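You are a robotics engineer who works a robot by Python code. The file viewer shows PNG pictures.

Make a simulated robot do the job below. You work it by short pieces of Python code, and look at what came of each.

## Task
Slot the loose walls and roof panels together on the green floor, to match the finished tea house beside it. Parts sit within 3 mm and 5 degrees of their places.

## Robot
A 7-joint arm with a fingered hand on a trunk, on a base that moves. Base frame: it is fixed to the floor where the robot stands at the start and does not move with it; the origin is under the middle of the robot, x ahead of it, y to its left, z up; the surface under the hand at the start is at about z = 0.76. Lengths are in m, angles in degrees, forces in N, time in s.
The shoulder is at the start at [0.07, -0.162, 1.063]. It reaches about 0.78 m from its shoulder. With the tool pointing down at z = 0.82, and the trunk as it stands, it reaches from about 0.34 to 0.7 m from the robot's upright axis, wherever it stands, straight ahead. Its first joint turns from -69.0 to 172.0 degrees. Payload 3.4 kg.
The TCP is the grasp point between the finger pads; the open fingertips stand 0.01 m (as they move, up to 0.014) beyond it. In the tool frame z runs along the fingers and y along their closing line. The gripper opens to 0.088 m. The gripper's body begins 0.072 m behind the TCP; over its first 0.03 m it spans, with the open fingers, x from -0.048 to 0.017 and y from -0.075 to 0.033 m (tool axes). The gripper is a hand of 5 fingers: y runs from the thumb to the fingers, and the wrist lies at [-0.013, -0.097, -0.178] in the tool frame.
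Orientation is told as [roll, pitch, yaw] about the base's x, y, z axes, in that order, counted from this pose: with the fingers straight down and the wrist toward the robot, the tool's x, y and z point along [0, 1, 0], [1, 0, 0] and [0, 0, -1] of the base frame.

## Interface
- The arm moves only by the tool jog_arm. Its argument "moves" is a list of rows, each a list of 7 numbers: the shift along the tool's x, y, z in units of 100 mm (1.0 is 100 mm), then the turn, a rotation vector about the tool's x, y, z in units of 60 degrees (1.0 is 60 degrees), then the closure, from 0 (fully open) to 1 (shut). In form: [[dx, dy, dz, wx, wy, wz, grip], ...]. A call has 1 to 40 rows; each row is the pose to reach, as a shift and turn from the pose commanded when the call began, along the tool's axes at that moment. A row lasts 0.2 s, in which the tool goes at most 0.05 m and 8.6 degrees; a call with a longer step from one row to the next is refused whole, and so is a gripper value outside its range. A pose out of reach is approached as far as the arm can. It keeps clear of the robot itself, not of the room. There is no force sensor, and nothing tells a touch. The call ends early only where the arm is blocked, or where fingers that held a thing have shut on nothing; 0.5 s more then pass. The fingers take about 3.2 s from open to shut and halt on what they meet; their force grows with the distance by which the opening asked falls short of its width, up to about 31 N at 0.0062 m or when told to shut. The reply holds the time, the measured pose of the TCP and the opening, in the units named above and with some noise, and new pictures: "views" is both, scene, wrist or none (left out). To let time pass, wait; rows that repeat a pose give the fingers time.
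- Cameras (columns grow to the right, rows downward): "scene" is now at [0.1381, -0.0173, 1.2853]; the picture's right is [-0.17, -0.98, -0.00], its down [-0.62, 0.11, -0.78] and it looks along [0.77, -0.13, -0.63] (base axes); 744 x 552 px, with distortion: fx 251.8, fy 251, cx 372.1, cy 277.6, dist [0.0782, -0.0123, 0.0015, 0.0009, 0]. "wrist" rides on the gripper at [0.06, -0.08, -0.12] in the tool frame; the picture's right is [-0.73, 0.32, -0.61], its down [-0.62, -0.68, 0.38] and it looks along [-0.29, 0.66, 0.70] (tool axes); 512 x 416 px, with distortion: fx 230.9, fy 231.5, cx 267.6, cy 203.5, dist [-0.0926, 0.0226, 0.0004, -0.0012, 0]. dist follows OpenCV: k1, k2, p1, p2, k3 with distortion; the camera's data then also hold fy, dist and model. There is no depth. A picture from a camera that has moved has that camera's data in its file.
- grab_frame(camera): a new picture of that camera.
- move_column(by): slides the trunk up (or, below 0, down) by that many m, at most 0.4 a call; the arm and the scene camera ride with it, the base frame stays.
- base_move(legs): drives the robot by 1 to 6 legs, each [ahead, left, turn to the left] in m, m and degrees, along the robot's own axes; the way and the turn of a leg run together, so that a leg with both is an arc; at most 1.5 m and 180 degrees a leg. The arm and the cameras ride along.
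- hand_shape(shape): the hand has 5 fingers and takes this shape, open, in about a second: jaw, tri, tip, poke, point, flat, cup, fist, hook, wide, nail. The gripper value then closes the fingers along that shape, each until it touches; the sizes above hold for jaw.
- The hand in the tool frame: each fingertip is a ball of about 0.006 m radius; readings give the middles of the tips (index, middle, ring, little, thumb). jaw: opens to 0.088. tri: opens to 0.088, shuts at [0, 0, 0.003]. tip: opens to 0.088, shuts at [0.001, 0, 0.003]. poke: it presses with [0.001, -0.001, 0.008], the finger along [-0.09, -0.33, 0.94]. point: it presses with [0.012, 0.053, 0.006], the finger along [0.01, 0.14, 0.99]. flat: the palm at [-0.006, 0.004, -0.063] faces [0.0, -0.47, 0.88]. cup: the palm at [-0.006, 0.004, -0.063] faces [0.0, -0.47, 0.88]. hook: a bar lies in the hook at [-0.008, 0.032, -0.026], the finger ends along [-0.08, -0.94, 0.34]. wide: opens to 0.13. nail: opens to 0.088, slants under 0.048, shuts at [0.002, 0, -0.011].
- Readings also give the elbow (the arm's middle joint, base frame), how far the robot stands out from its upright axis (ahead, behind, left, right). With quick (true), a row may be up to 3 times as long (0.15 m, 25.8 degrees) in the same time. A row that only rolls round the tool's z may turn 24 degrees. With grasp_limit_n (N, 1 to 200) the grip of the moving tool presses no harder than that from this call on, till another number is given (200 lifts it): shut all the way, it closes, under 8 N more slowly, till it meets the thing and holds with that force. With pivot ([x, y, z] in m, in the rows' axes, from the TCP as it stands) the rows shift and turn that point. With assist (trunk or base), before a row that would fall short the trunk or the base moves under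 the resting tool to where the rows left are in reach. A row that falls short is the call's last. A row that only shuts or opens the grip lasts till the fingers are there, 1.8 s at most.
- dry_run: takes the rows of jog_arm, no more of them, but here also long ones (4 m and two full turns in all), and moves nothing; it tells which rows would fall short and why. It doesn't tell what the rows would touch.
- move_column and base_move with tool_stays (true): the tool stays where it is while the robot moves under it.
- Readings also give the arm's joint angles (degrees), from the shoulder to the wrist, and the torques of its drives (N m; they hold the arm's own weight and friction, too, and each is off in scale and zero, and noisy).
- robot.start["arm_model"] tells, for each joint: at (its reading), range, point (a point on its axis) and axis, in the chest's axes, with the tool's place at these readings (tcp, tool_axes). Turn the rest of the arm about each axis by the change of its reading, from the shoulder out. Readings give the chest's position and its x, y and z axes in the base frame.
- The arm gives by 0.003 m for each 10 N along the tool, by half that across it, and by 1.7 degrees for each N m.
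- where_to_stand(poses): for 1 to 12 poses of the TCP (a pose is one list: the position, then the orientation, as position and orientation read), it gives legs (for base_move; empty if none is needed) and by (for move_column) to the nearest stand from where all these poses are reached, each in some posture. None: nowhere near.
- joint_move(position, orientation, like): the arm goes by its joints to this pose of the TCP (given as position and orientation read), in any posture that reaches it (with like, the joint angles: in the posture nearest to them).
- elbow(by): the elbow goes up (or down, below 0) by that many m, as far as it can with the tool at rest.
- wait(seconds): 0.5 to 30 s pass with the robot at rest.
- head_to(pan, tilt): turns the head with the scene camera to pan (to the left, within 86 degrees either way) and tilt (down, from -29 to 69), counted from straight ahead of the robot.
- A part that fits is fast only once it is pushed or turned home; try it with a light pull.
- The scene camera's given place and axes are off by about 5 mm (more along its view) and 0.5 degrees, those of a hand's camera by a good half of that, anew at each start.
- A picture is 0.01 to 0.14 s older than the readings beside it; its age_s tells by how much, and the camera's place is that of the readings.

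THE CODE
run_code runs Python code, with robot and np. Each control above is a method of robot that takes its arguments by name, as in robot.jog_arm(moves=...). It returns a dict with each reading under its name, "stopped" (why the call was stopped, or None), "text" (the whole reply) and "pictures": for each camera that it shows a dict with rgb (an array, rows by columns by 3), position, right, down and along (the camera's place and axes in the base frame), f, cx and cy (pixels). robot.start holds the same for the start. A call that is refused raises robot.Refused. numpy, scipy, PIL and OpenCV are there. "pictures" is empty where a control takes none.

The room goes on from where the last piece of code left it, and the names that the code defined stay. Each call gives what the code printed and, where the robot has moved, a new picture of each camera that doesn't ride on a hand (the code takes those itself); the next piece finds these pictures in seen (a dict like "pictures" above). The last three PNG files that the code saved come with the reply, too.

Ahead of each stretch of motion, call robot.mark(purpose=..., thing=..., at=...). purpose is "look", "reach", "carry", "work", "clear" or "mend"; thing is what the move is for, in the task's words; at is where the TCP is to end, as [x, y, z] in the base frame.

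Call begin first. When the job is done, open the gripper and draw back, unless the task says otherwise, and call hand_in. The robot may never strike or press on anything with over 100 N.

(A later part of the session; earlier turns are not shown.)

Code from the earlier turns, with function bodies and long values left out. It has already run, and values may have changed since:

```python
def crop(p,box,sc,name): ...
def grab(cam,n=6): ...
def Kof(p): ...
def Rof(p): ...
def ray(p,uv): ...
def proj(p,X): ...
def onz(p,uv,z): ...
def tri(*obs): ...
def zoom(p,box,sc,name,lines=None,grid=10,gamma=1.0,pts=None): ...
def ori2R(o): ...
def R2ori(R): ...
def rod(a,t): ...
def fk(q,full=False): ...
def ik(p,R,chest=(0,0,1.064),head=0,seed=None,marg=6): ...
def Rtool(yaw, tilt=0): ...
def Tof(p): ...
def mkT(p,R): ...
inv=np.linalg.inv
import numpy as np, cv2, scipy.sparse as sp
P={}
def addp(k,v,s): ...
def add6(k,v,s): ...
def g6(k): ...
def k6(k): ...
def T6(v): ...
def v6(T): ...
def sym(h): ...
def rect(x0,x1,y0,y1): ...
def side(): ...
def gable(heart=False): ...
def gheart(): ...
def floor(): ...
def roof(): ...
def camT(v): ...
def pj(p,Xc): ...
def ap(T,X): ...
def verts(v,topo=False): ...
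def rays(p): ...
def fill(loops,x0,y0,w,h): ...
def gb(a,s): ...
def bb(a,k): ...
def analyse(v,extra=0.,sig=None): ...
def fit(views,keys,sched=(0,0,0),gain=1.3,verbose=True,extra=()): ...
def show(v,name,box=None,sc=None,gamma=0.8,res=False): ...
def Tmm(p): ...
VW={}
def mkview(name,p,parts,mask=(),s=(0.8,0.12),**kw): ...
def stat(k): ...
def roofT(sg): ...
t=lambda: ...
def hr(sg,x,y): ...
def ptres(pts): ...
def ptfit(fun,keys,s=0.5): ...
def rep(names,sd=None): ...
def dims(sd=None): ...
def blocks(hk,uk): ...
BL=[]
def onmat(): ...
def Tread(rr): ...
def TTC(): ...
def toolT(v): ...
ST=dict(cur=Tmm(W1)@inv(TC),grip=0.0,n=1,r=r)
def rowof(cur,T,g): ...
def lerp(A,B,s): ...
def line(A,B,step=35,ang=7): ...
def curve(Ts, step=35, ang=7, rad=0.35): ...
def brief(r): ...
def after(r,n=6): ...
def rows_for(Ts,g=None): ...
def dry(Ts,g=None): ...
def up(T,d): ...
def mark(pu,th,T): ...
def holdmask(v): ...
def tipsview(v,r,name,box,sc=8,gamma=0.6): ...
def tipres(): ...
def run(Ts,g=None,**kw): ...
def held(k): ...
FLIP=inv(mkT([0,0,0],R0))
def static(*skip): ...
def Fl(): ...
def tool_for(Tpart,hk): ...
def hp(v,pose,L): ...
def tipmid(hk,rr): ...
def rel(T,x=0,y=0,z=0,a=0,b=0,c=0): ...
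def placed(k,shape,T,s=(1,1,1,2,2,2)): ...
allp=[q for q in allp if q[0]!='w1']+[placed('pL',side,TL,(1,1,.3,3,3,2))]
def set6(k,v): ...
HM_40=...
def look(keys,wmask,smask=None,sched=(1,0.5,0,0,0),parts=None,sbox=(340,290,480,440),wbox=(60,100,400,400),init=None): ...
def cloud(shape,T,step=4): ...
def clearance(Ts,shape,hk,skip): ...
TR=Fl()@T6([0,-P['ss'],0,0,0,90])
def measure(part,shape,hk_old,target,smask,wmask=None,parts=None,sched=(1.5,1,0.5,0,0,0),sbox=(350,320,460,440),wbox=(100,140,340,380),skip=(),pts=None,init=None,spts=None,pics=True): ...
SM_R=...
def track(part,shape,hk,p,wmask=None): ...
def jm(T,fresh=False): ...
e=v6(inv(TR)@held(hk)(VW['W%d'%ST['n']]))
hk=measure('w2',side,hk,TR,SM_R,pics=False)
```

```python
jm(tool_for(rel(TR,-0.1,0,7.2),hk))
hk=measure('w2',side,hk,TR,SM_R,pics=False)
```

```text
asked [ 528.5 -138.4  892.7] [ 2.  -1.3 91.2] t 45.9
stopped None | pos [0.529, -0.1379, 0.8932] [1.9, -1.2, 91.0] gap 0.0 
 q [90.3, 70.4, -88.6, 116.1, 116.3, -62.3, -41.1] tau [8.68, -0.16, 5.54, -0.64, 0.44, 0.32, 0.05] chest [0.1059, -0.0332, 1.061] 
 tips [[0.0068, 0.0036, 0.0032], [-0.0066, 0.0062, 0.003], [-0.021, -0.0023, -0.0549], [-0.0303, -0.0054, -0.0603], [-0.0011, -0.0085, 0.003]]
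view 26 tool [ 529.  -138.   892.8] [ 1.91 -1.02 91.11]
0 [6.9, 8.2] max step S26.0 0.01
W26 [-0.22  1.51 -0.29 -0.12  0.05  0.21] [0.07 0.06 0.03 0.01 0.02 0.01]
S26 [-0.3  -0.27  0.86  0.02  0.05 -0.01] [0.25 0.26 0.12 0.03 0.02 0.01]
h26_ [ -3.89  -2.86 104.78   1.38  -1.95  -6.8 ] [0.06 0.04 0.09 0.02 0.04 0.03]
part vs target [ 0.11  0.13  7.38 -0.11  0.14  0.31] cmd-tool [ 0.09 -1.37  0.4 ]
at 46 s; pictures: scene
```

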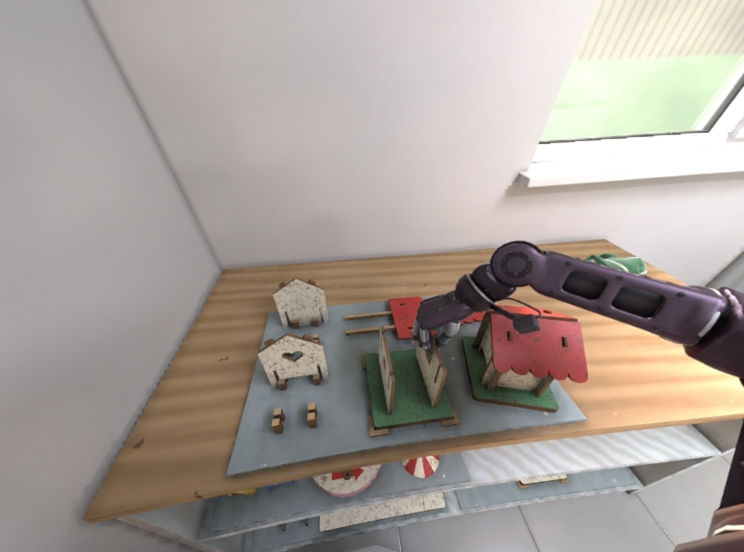

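```python
mark('work','second side wall',tool_for(TR,hk))
jm(up(ST['cur'],-4))
hk=measure('w2',side,hk,TR,SM_R,pics=False)
e=v6(inv(TR)@held(hk)(VW['W%d'%ST['n']]))
if e[2]<5:
    run([tool_for(rel(TR,0,0,z),hk) for z in(1,-1,-3)]);ST['jm']=None
    hk=measure('w2',side,hk,TR,SM_R,sbox=(360,310,480,440))
```

```text
asked [ 528.5 -138.4  888.7] [ 2.  -1.3 91.2] t 46.5
stopped None | pos [0.5278, -0.1373, 0.8883] [1.9, -1.1, 91.2] gap 0.0 
 q [89.8, 70.5, -88.8, 116.2, 115.9, -61.8, -41.3] tau [8.24, 0.75, 5.55, 0.04, 0.31, 0.4, 0.11] chest [0.1059, -0.0333, 1.061] 
 tips [[0.0068, 0.0041, 0.0026], [-0.0066, 0.0062, 0.003], [-0.021, -0.0023, -0.0549], [-0.0303, -0.0054, -0.0603], [-0.0005, -0.0079, 0.0032]]
view 27 tool [ 528.8 -137.2  889.3] [ 2.04 -1.01 91.02]
0 [7.0, 8.2] max step W27.2 0.04
W27 [ 0.23  2.17 -0.85 -0.07 -0.18  0.06] [0.07 0.06 0.03 0.01 0.02 0.01]
S27 [-0.28 -0.25  0.81  0.01  0.05 -0.01] [0.26 0.26 0.12 0.03 0.02 0.01]
h27_ [ -4.    -2.75 104.47   1.23  -2.1   -6.55] [0.06 0.04 0.1  0.03 0.04 0.03]
part vs target [ 0.    0.49  4.25 -0.04  0.12  0.2 ] cmd-tool [ 0.2  -1.42 -0.16]
stopped None | pos [0.5282, -0.1376, 0.885] [1.9, -1.2, 91.1] gap 0.0 
 q [89.1, 70.4, -89.0, 115.9, 115.6, -61.3, -41.8] tau [6.9, 0.86, 3.94, -0.74, -0.08, 0.21, 0.01] chest [0.1042, -0.0345, 1.062] 
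 tips [[0.0068, 0.0041, 0.0026], [-0.0066, 0.0062, 0.003], [-0.021, -0.0023, -0.0549], [-0.0303, -0.0054, -0.0603], [-0.0003, -0.0073, 0.0025]]
view 28 tool [ 529.7 -136.4  885.3] [ 1.93 -1.06 91.02]
0 [7.4, 8.3] max step W28.0 0.04
W28 [-0.44  2.76 -1.16 -0.07 -0.22  0.08] [0.07 0.06 0.03 0.01 0.02 0.01]
S28 [-0.03 -0.55  1.31 -0.01  0.04 -0.  ] [0.26 0.26 0.12 0.03 0.02 0.01]
h28_ [ -3.42  -3.26 104.03   1.48  -1.92  -6.08] [0.07 0.05 0.11 0.03 0.04 0.04]
part vs target [-0.52  0.35  0.19  0.08  0.36 -0.27] cmd-tool [ 0.15 -1.54 -2.9 ]
at 47 s; pictures: scene, a.png, b.png
```

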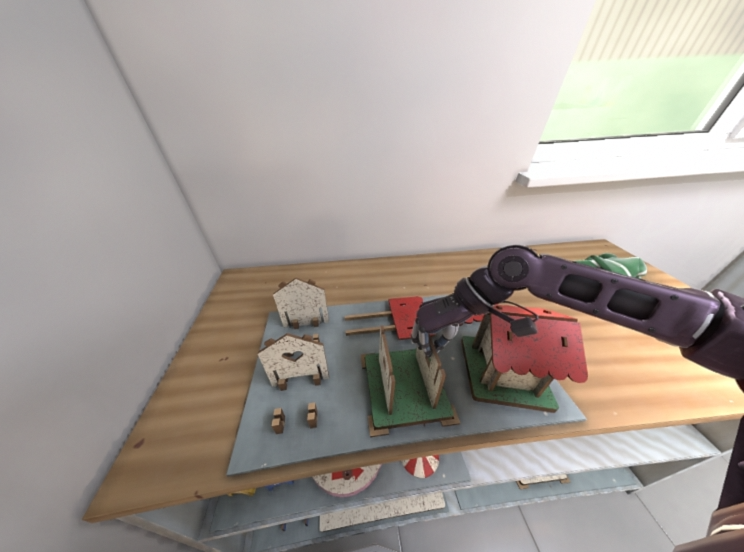

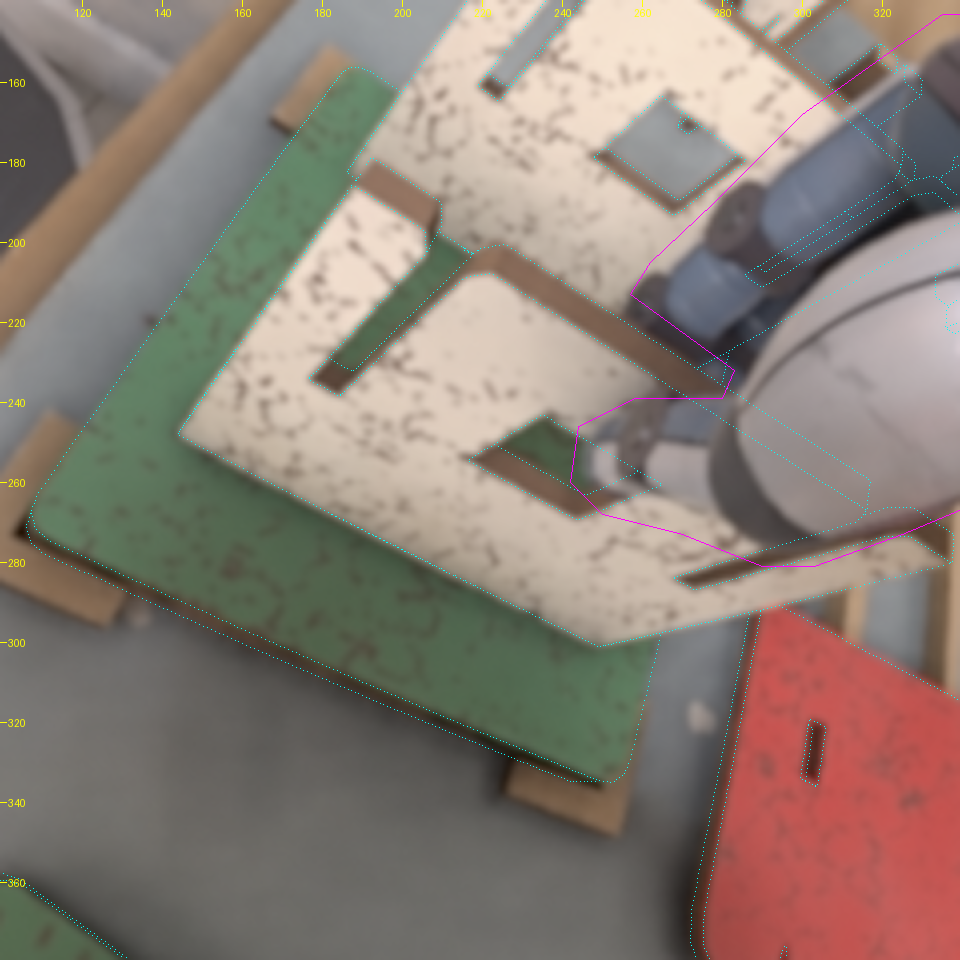

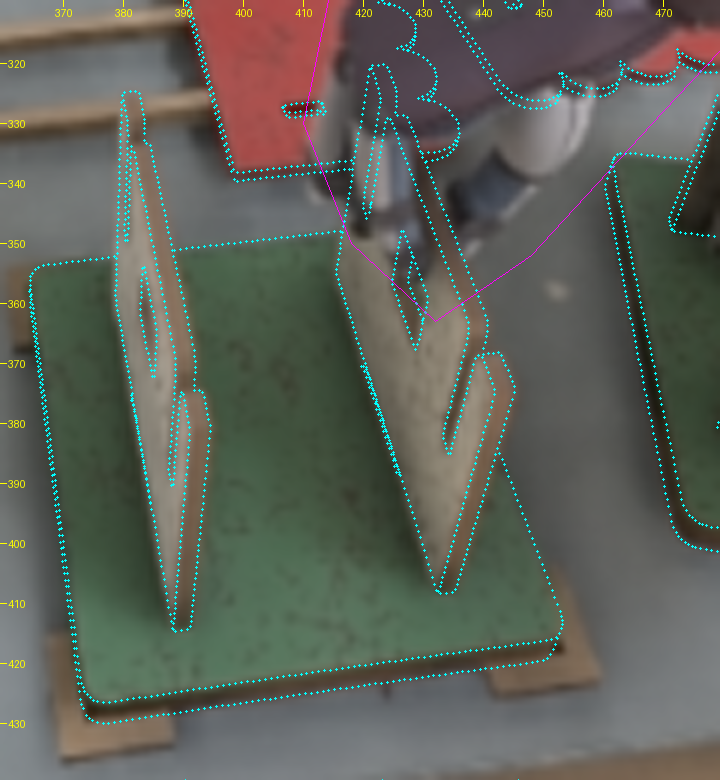

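```python
allp=[q for q in allp if q[0]!='w2']+[placed('pR',side,TR,(1,1,.3,3,3,2))]
c=ST['cur'];c1=up(c,2)
mark('clear','second side wall',up(c,45))
run([c1,c1,up(c,18),up(c,45)],[1,0.6,0.55,0.55])
look(['pR','pL'],HM_40,[(405,280),(400,330),(415,350),(455,350),(470,322),(485,305),(520,310),(560,320),(600,230),(440,230)],init=[0,2.5,0])
g=g6('g2');G3=mkT([g[0]+0.7,g[1],g[2]+P['Ha']-21],Rtool(g[5]))
c=ST['cur']
Ts=curve([c,up(c,50),up(G3,80),up(G3,42)],step=32,ang=8,rad=0.35)
dry(Ts)
```

```text
stopped None | pos [0.5298, -0.1378, 0.9273] [1.9, -1.1, 91.0] gap 0.0388 
 q [93.3, 70.1, -85.1, 115.3, 118.9, -67.2, -38.8] tau [8.52, -0.57, 5.14, -0.66, 0.39, 0.3, 0.08] chest [0.1046, -0.0345, 1.0618] 
 tips [[0.0076, 0.0253, 0.0039], [-0.0068, 0.0262, 0.003], [-0.0206, -0.005, -0.0463], [-0.0312, -0.0073, -0.0517], [-0.0002, -0.0261, 0.0028]]
view 29 tool [ 530.1 -138.5  927. ] [ 1.82 -1.02 90.93]
0 [8.4, 9.0] max step pR.4 0.14
W29 [-0.96  2.67 -0.67  0.02 -0.07  0.  ] [0.16 0.11 0.07 0.02 0.03 0.01]
S29 [ 0.12 -0.34  0.78  0.01  0.01  0.01] [0.3  0.25 0.12 0.03 0.03 0.01]
pR [  0.13 -43.09   0.48   0.04  -1.19  89.81] [0.15 0.08 0.2  0.12 0.07 0.09]
pL [-0.2  42.78 -0.28 -0.14 -0.18 89.8 ] [0.12 0.09 0.14 0.07 0.06 0.09]
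tool [ 530.72 -141.07  925.73] [ 1.87 -1.   90.97] cmd-tool [-0.05  0.01  0.63]
every row is in reach
fingertips at the last pose, as now bent (base frame): [[0.721, 0.157, 0.942], [0.723, 0.142, 0.943], [0.694, 0.124, 0.993], [0.693, 0.114, 0.997], [0.67, 0.142, 0.943]]
at 49 s; pictures: scene, a.png, b.png
```

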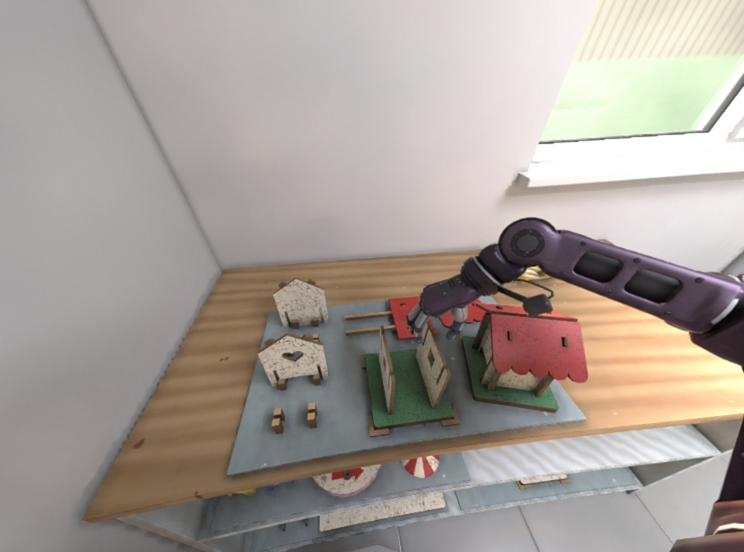

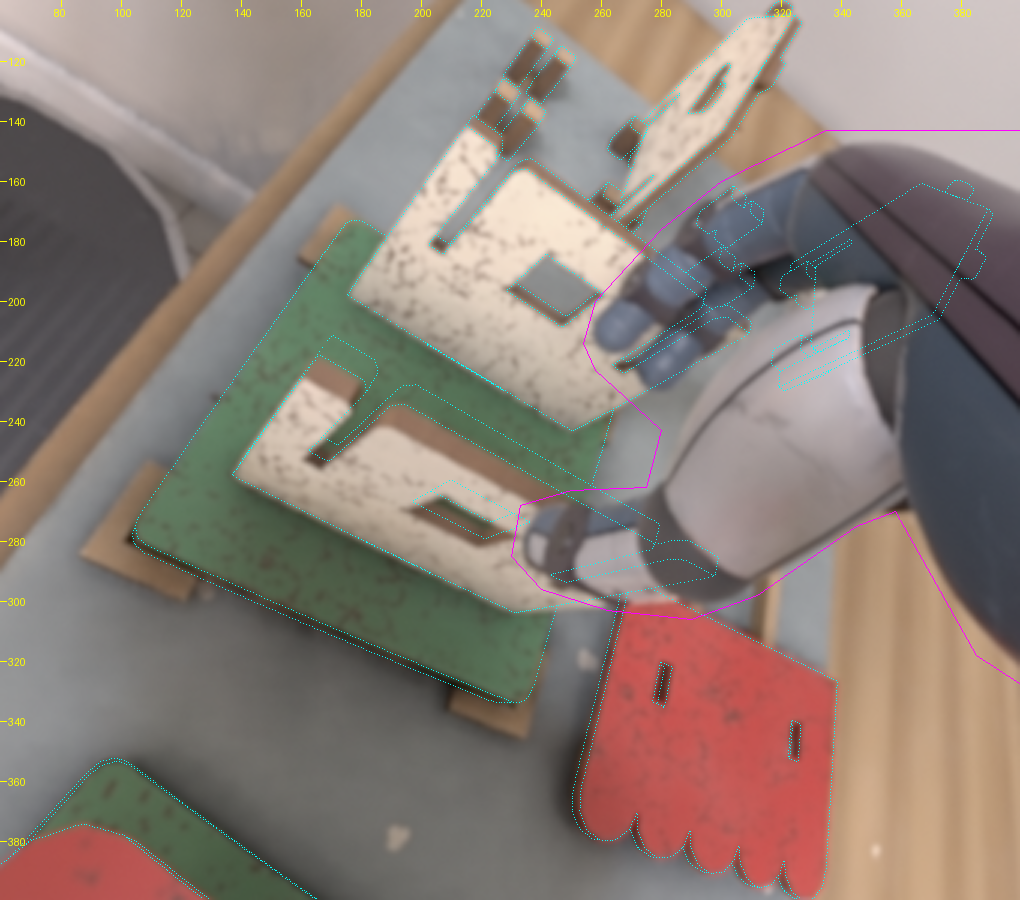

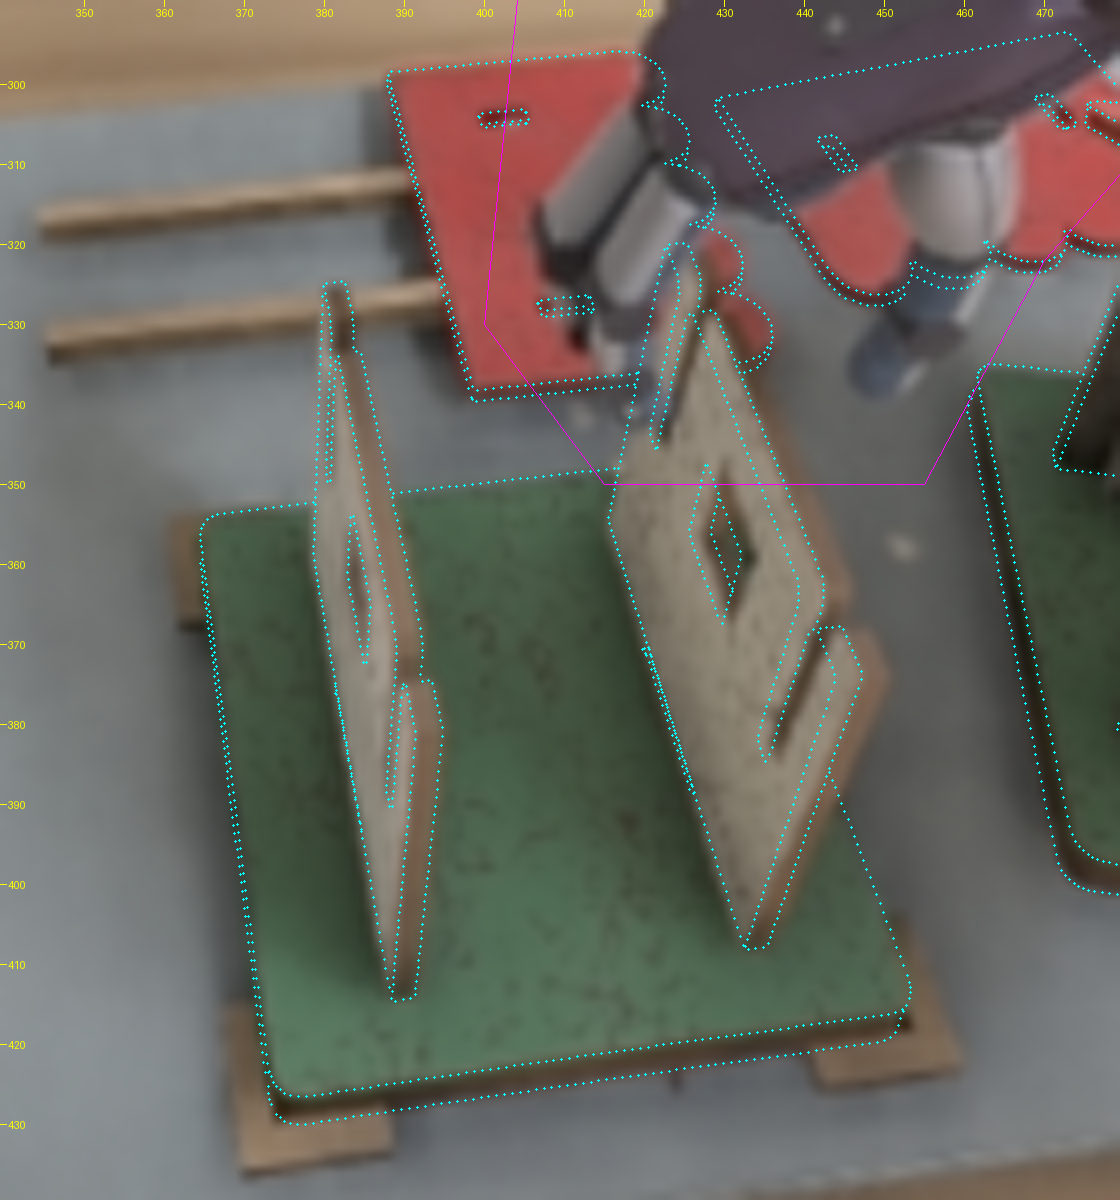

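```python
P['pR.4']=-4.3
look(['pR'],HM_40,[(405,280),(400,330),(415,345),(455,345),(470,322),(485,305),(520,310),(560,320),(600,230),(440,230)],init=[-1,2.6,-0.7])
```

```text
0 [6.6, 8.2] max step pR.1 0.03
W29 [-0.93  2.67 -0.69  0.02 -0.07  0.01] [0.08 0.07 0.03 0.01 0.02 0.01]
S29 [ 0.25 -0.33  0.74  0.01  0.    0.01] [0.25 0.25 0.11 0.03 0.02 0.01]
pR [ -0.09 -42.96   0.03  -0.09  -4.23  89.71] [0.11 0.06 0.14 0.07 0.04 0.06]
tool [ 530.73 -141.08  925.76] [ 1.88 -1.   90.97] cmd-tool [-0.06  0.02  0.6 ]
at 49 s; pictures: a.png, b.png
```

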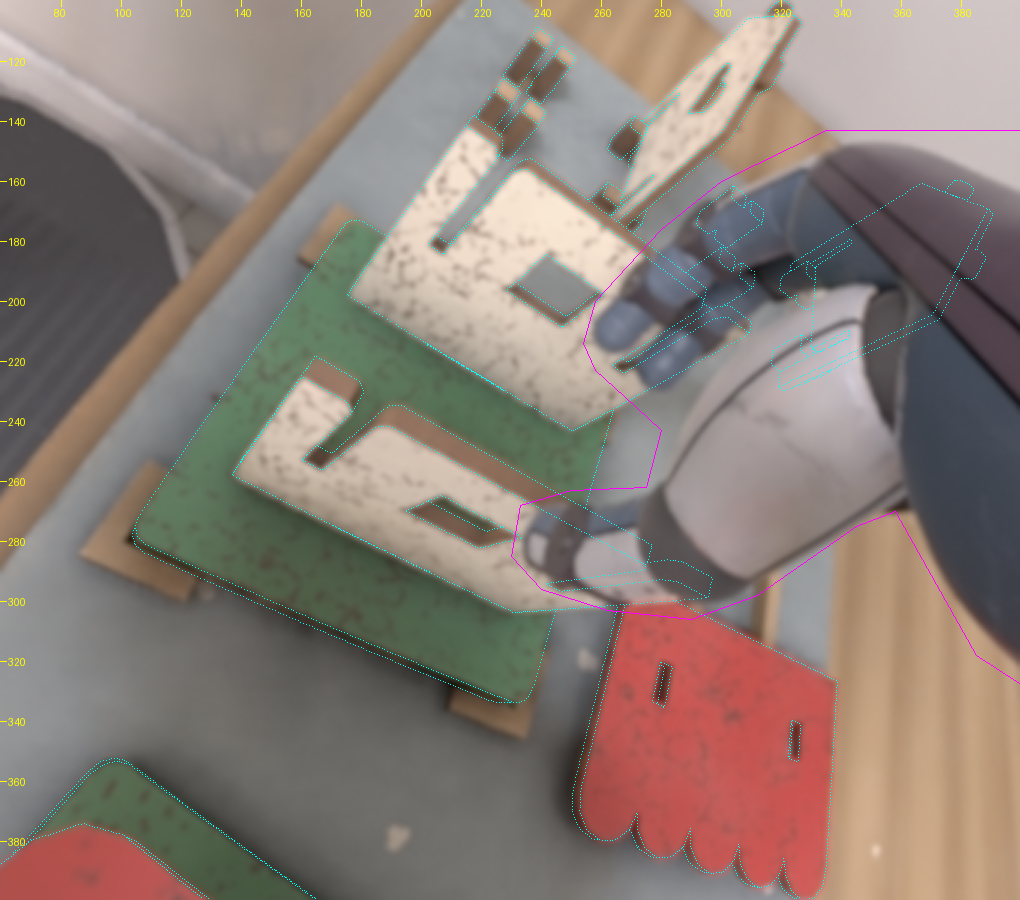

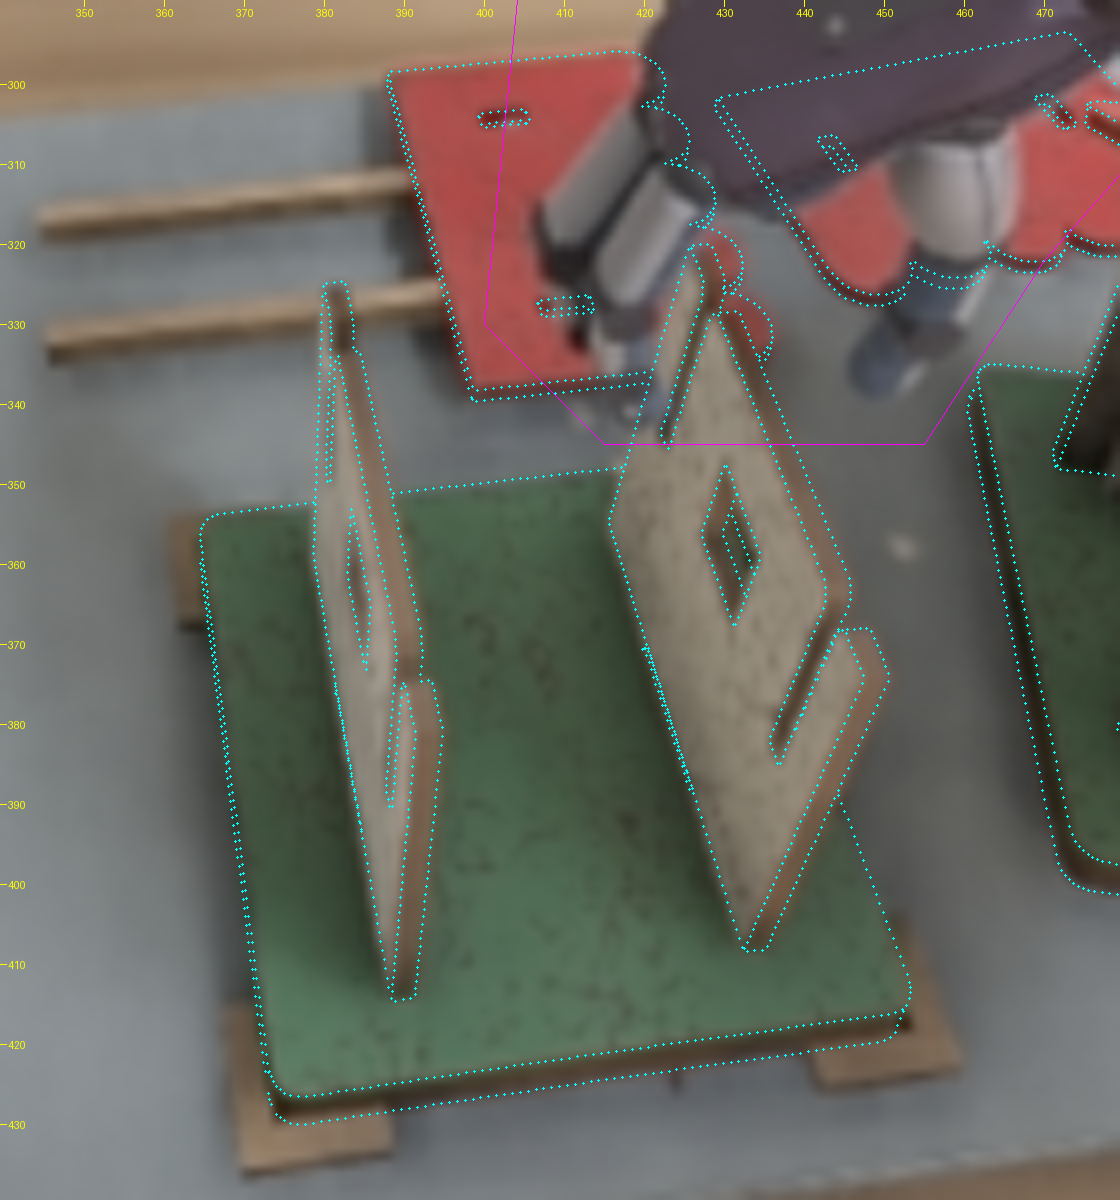

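```python
c=ST['cur'];th=ap(inv(TR)@c,np.array(ST['r']['fingertips'][4])*1000);print(th)
def thumb_at(x,z):
    T=c.copy();T[:3,3]+=TR[:3,:3]@(np.array([x,th[1],z])-th);return T
mark('mend','second side wall',thumb_at(-9.5,109))
run([thumb_at(x,z) for x,z in((-24,125),(-21,111),(-17,109),(-15,109),(-13,109),(-11.2,109),(-9.5,109))])
P['pR.4']=-0.3
look(['pR'],HM_40,[(400,280),(398,345),(415,362),(450,360),(470,330),(485,315),(520,320),(560,330),(600,230),(440,230)],init=[-1,2.6,-0.7])
```

```text
[-26.4624   2.5277 142.5603]
stopped None | pos [0.5263, -0.1213, 0.8925] [2.1, -1.4, 91.2] gap 0.0388 
 q [88.7, 68.2, -86.7, 117.1, 114.6, -61.4, -37.6] tau [8.31, 0.61, 5.25, 0.05, 0.28, 0.45, 0.05] chest [0.1047, -0.033, 1.0607] 
 tips [[0.0076, 0.0253, 0.0039], [-0.0068, 0.0262, 0.003], [-0.0206, -0.005, -0.0463], [-0.0312, -0.0073, -0.0517], [-0.0002, -0.0261, 0.0028]]
view 30 tool [ 527.1 -120.1  893.8] [ 2.13 -1.28 91.11]
0 [7.4, 8.4] max step W30.2 0.06
W30 [-0.37  2.7  -0.44 -0.01 -0.05  0.14] [0.08 0.08 0.05 0.02 0.02 0.01]
S30 [ 0.06 -0.37  0.85  0.01  0.02  0.  ] [0.26 0.28 0.12 0.03 0.02 0.01]
pR [ -0.17 -42.99  -0.07  -0.01   1.22  89.89] [0.07 0.05 0.12 0.04 0.03 0.03]
tool [ 528.23 -122.38  892.63] [ 2.26 -1.28 91.03] cmd-tool [ 0.17 -1.87  0.17]
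at 51 s; pictures: scene, a.png, b.png
```

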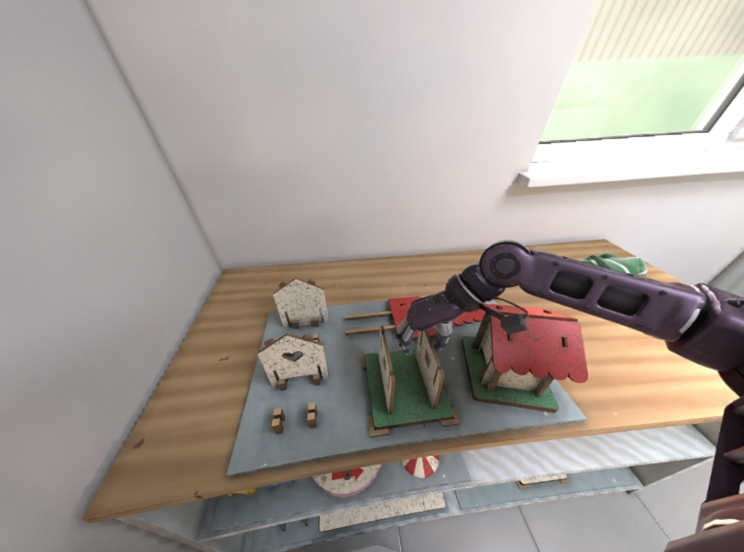

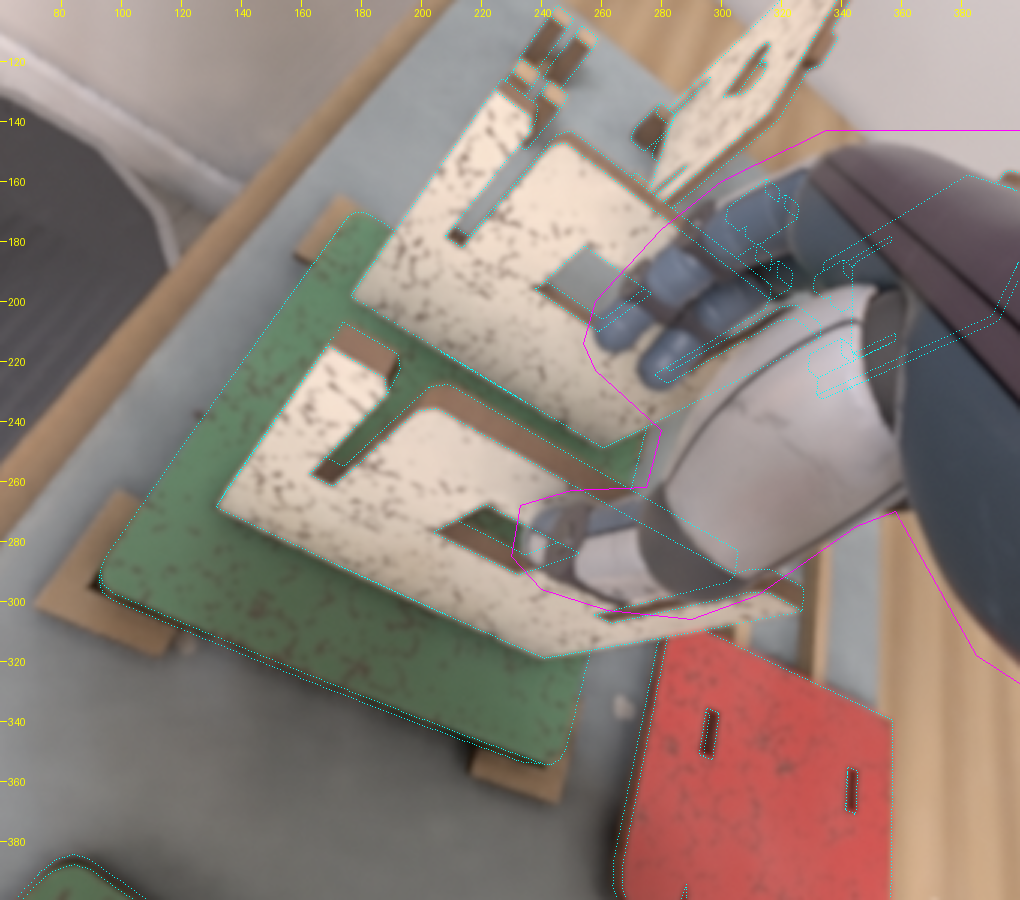

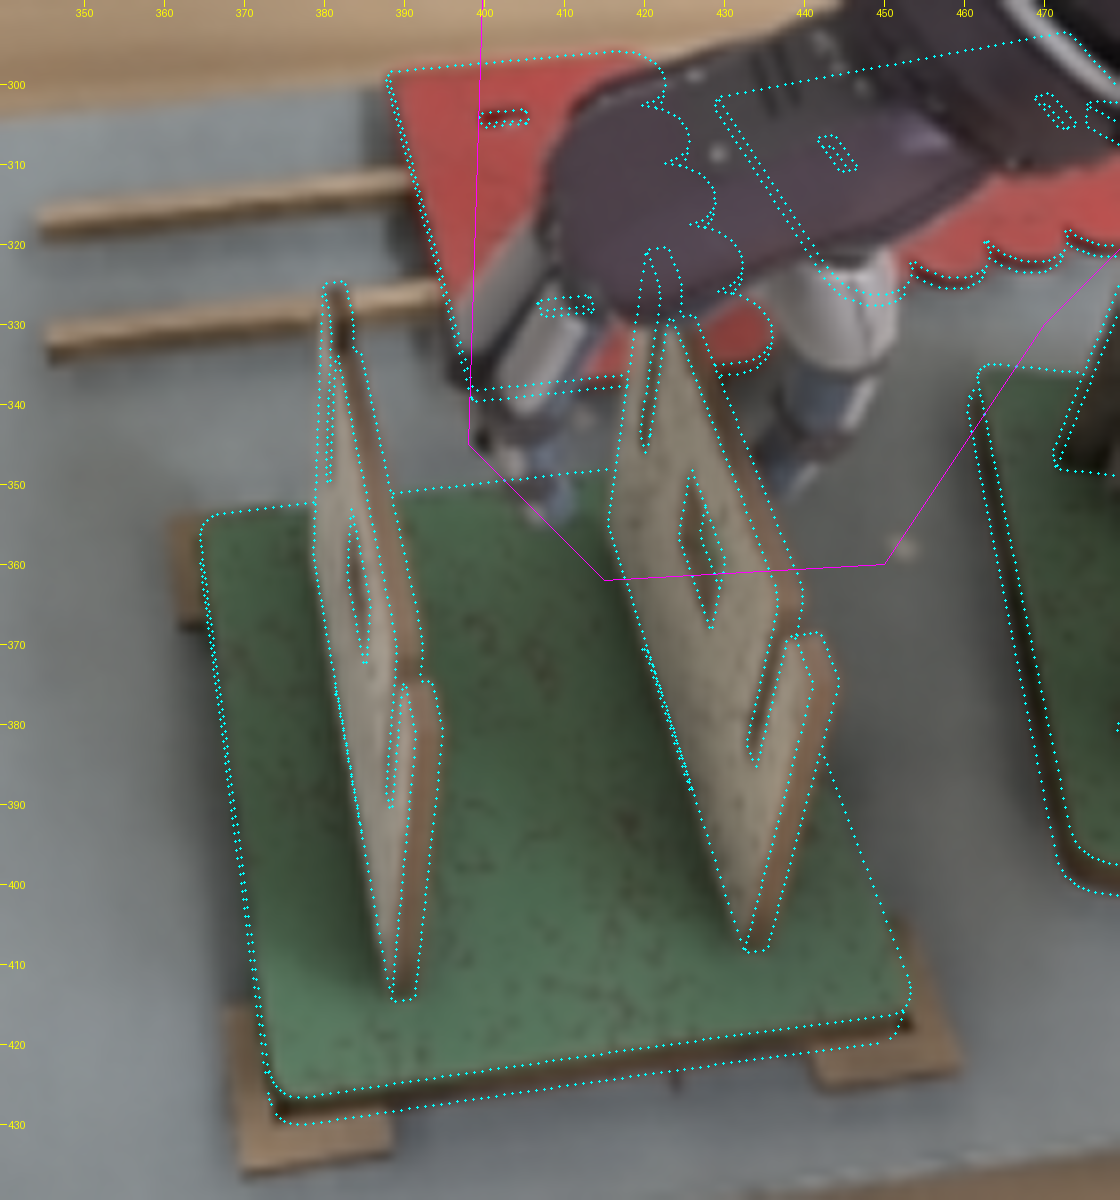

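```python
c=ST['cur'];th=ap(inv(TR)@c,np.array(ST['r']['fingertips'][4])*1000);print(th)
mark('clear','second side wall',thumb_at(-18,140))
run([thumb_at(x,z) for x,z in((-9,109),(-10.5,109),(-14,110),(-17,122),(-18,140))])
c=ST['cur']
Ts=curve([c,up(c,50),up(G3,80),up(G3,42)],step=32,ang=8,rad=0.35)
mark('reach','plain gable wall',G3)
run(Ts)
P['pR.4']=0
look(['pR'],HM_40,[(200,230),(200,330),(330,330),(340,300),(470,300),(470,330),(520,450),(744,450),(744,200)],init=[-1,-2.9,3.1])
```

```text
[ -7.5879   2.5968 109.3026]
stopped None | pos [0.5287, -0.1314, 0.9236] [2.1, -1.5, 91.1] gap 0.0388 
 q [91.4, 69.3, -83.7, 115.6, 118.1, -66.4, -37.9] tau [8.8, 0.44, 5.64, -0.63, 0.36, 0.25, 0.11] chest [0.1047, -0.033, 1.0607] 
 tips [[0.0076, 0.0253, 0.0039], [-0.0068, 0.0262, 0.003], [-0.0206, -0.005, -0.0463], [-0.0312, -0.0073, -0.0517], [-0.0002, -0.0261, 0.0028]]
view 31 tool [ 528.9 -131.8  924.1] [ 2.25 -1.34 91.1 ]
stopped None | pos [0.696, 0.1457, 0.9467] [0.2, -0.4, 7.6] gap 0.0388 
 q [106.5, 3.5, -105.0, 69.3, 74.6, -69.4, 73.3] tau [15.16, 1.83, 4.3, -1.7, -0.5, 0.24, 0.16] chest [0.1053, -0.0311, 1.0634] 
 tips [[0.0076, 0.0253, 0.0039], [-0.0068, 0.0262, 0.003], [-0.0206, -0.005, -0.0463], [-0.0312, -0.0073, -0.0517], [-0.0002, -0.0261, 0.0028]]
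view 32 tool [695.9 144.4 946.5] [ 0.13 -0.25  7.51]
0 [8.7, 7.8] max step pR.1 0.03
W32 [ 0.3  -5.3   4.37  0.04 -0.1  -0.01] [0.12 0.12 0.19 0.03 0.02 0.03]
S32 [ 0.57 -0.53  1.31 -0.   -0.01  0.02] [0.45 0.44 0.23 0.05 0.04 0.03]
pR [  0.55 -43.66   0.07  -0.14   0.45  90.14] [0.59 0.2  0.29 0.39 0.13 0.16]
tool [702.11 147.28 945.63] [ 0.2  -0.21  7.58] cmd-tool [-2.8  -6.   -3.18]
at 56 s; pictures: scene, a.png, b.png
```

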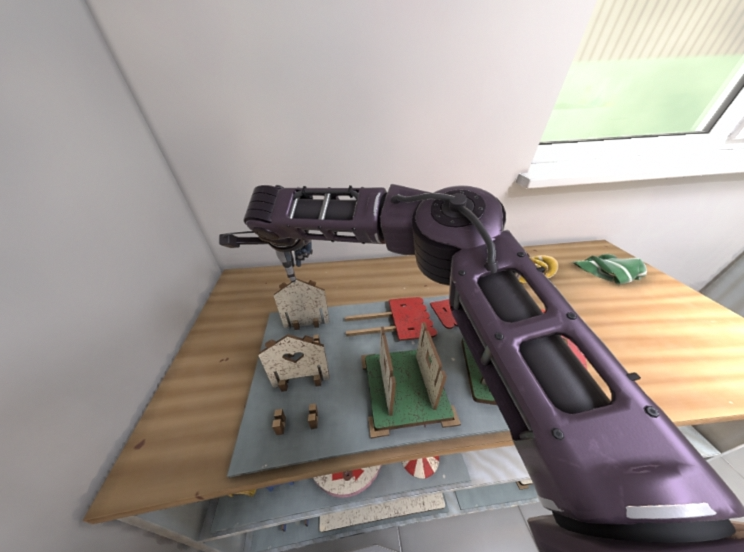

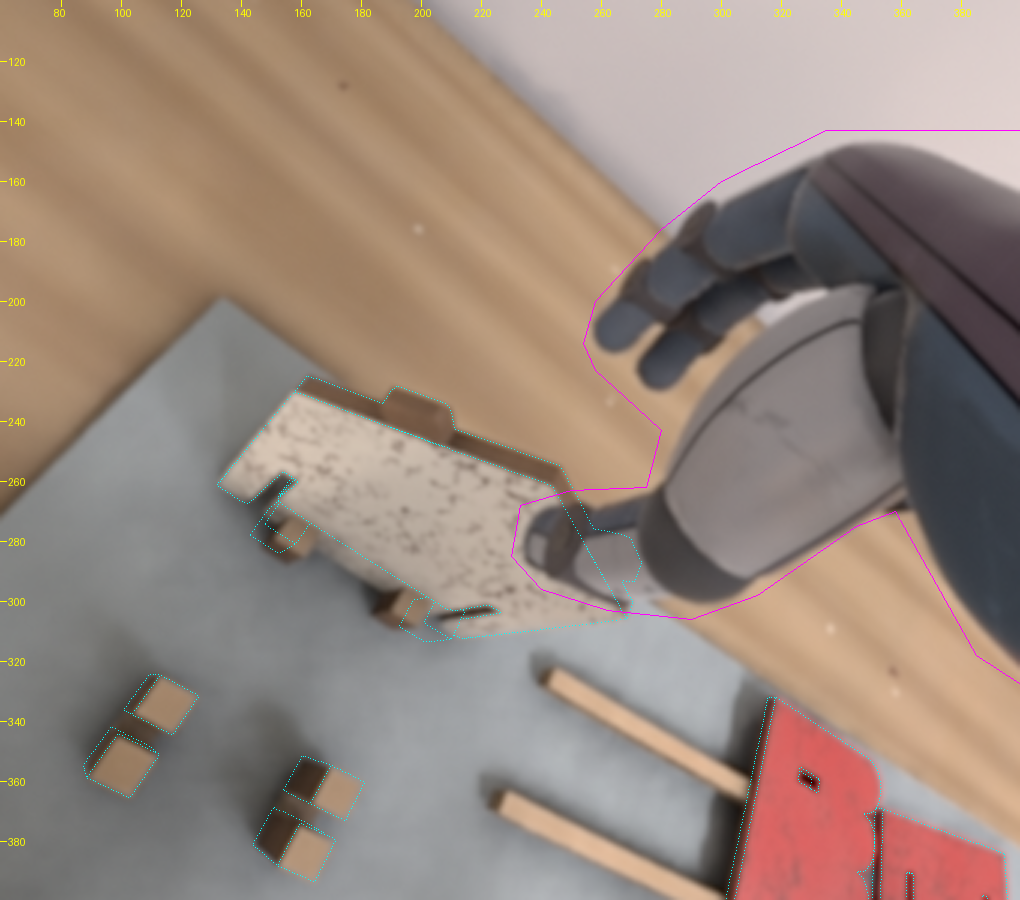

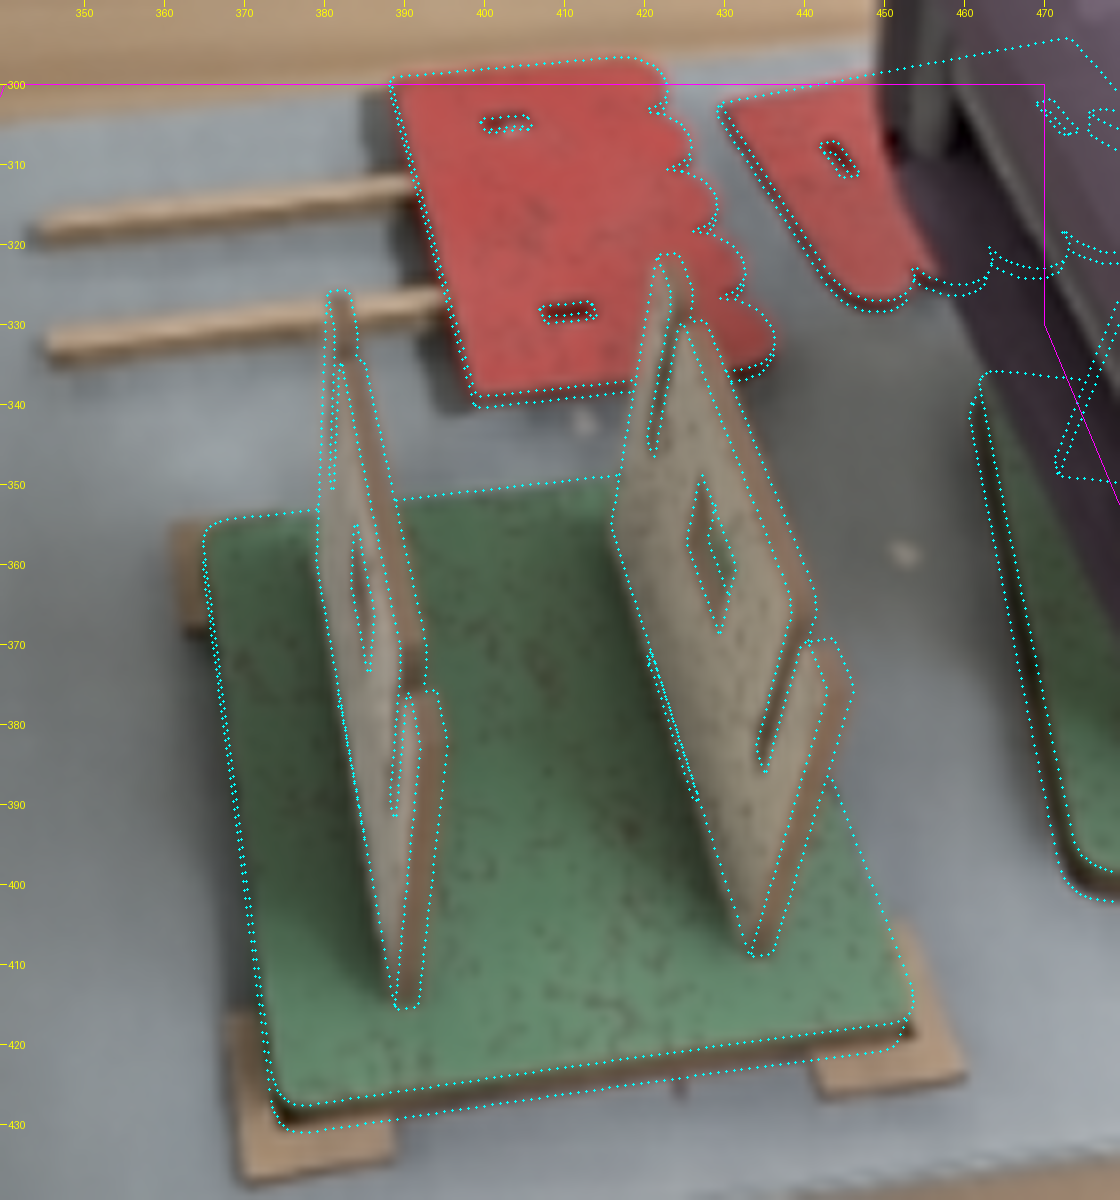

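```python
addp('hb2',0.01,0.5);addp('bug2',30.4,2)
def gplain():
    s=P['hb'];P['hb']=P['hb2'];o=gable();P['hb']=s;return o
allp=[(q[0],gplain,q[2]) if q[1] is gable else q for q in allp]
BL=[(q[0],blocks('bhg','bug2'),q[2]) if q[0]=='bg2' else q for q in BL]
for v in VW.values():
    v['parts']=[(q[0],gplain,q[2]) if q[1] is gable else ((q[0],blocks('bhg','bug2'),q[2]) if q[0]=='bg2' else q) for q in v['parts']]
g=g6('g2');add6('bg2',[g[0],g[1],0,0,0,g[5]],[1,1,.01,.01,.01,.5])
set6('pR',[-0.15,-43.0,0,0,0,89.85])
vv=[VW[k] for k in('W0','W1','W2','W14','W15','W32','S16','S29')]
ks=sum([k6(k) for k in('W14','W15','W32','g2','bg2','bw2','w2','rA','rB')],[])+['hb2','bug2','gc','gc2','gch','gw','hg']
sd=fit(vv,ks,sched=(0.5,0,0,0));rep(['W14','W32','g2','w2','bg2','rA','rB'],sd);print({k:(round(P[k],2),round(sd[k],2)) for k in ks if '.' not in k})
ST['cur']=toolT(VW['W32']);print(ST['cur'][:3,3])
show(VW['W32'],'a.png',box=(110,200,290,340),sc=6)
```

```text
0.5 [6.3, 7.3, 7.3, 7.4, 7.4, 9.4, 8.6, 9.3] max step gch 1.37
0 [5.8, 6.7, 7.0, 7.0, 7.1, 8.4, 8.5, 9.1] max step gc2 0.59
0 [5.8, 6.7, 7.0, 6.9, 7.1, 8.3, 8.5, 9.1] max step bug2 0.41
0 [5.8, 6.7, 7.0, 6.8, 7.1, 8.2, 8.5, 9.2] max step bug2 0.45
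W14 [-1.11 -3.03  3.09  0.11 -0.06  0.11] [0.1  0.07 0.04 0.02 0.02 0.02]
W32 [ 0.15 -5.44  4.39  0.03 -0.04  0.01] [0.16 0.18 0.22 0.04 0.03 0.03]
g2 [697.95 143.92 764.27  -0.04  -0.09   7.48] [0.1  0.06 0.06 0.03 0.06 0.05]
w2 [617.38 133.23 773.31  -0.1   -0.     7.48] [0.05 0.1  0.08 0.06 0.03 0.05]
bg2 [698.36 144.97   0.    -0.    -0.     7.67] [0.14 0.18 0.01 0.01 0.01 0.24]
rA [703.67 -87.21 776.75   0.37  -0.03 187.18] [0.12 0.13 0.16 0.05 0.06 0.08]
rB [ 791.03 -267.22  764.83   -0.03   -0.06  104.4 ] [0.19 0.28 0.28 0.09 0.04 0.09]
{'hb2': (np.float64(0.79), np.float64(0.43)), 'bug2': (np.float64(28.62), np.float64(0.17)), 'gc': (np.float64(2.14), np.float64(0.99)), 'gc2': (np.float64(2.31), np.float64(0.96)), 'gch': (np.float64(1.52), np.float64(0.76)), 'gw': (np.float64(5.96), np.float64(0.07)), 'hg': (np.float64(58.09), np.float64(0.19))}
[702.1874 147.3483 945.6624]
at 56 s; pictures: a.png
```

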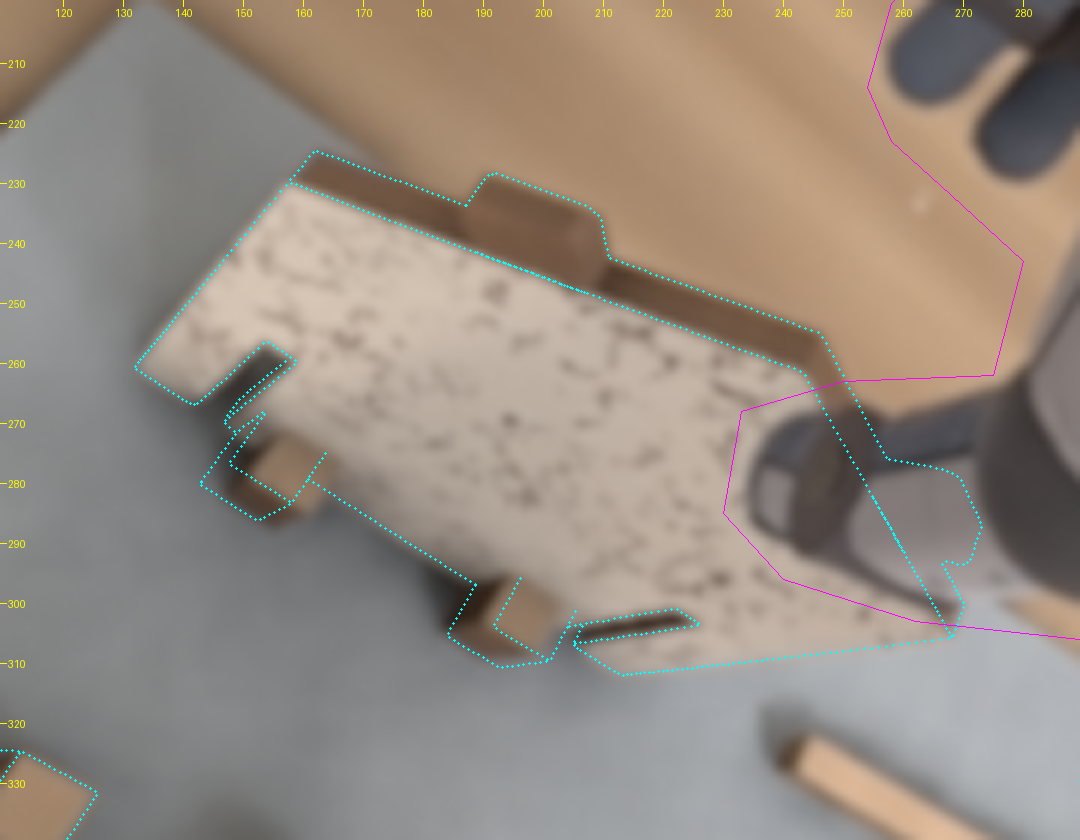

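```python
addp('bug2',25,1);addp('hb2',0.01,0.01);set6('bg2',[698,143.9,0,0,0,7.5]);addp('gch',4,1)
g=g6('g2');G3=mkT([g[0]+0.3,g[1],g[2]+P['Ha']-21],Rtool(g[5]))
Ts=curve([ST['cur'],up(G3,28),G3],step=15)
run(Ts+[G3,G3],[0.6]*len(Ts)+[1,1])
add6('h3',v6(inv(G3)@T6(g6('g2'))@inv(FLIP)),[4,4,4,3,3,3])
hk=measure('g2',gplain,'h3',T6(g6('g2')),None)
```

```text
stopped None | pos [0.6923, 0.1403, 0.9007] [0.1, 0.1, 7.6] gap 0.0 
 q [102.3, 4.7, -106.8, 72.7, 69.9, -67.2, 77.8] tau [14.89, 1.41, 5.07, -1.02, -0.33, 0.17, 0.11] chest [0.1056, -0.0311, 1.0634] 
 tips [[0.0071, 0.0042, 0.0027], [-0.0066, 0.0046, 0.0029], [-0.0209, -0.0037, -0.0555], [-0.0311, -0.0044, -0.0593], [-0.0005, -0.0078, 0.0021]]
view 33 tool [693.1 141.3 901.8] [0.14 0.22 7.63]
0 [7.3] max step W33.2 0.05
W33 [-0.96 -3.22  4.15  0.04  0.01  0.02] [0.18 0.24 0.18 0.05 0.05 0.03]
h33_ [  0.22   1.21 134.77  -1.35   0.2    0.66] [0.09 0.11 0.22 0.07 0.05 0.07]
part vs target [ 0.32  0.28  0.52  0.4  -1.08 -0.5 ] cmd-tool [-2.24 -6.06 -1.43]
at 60 s; pictures: scene, a.png
```

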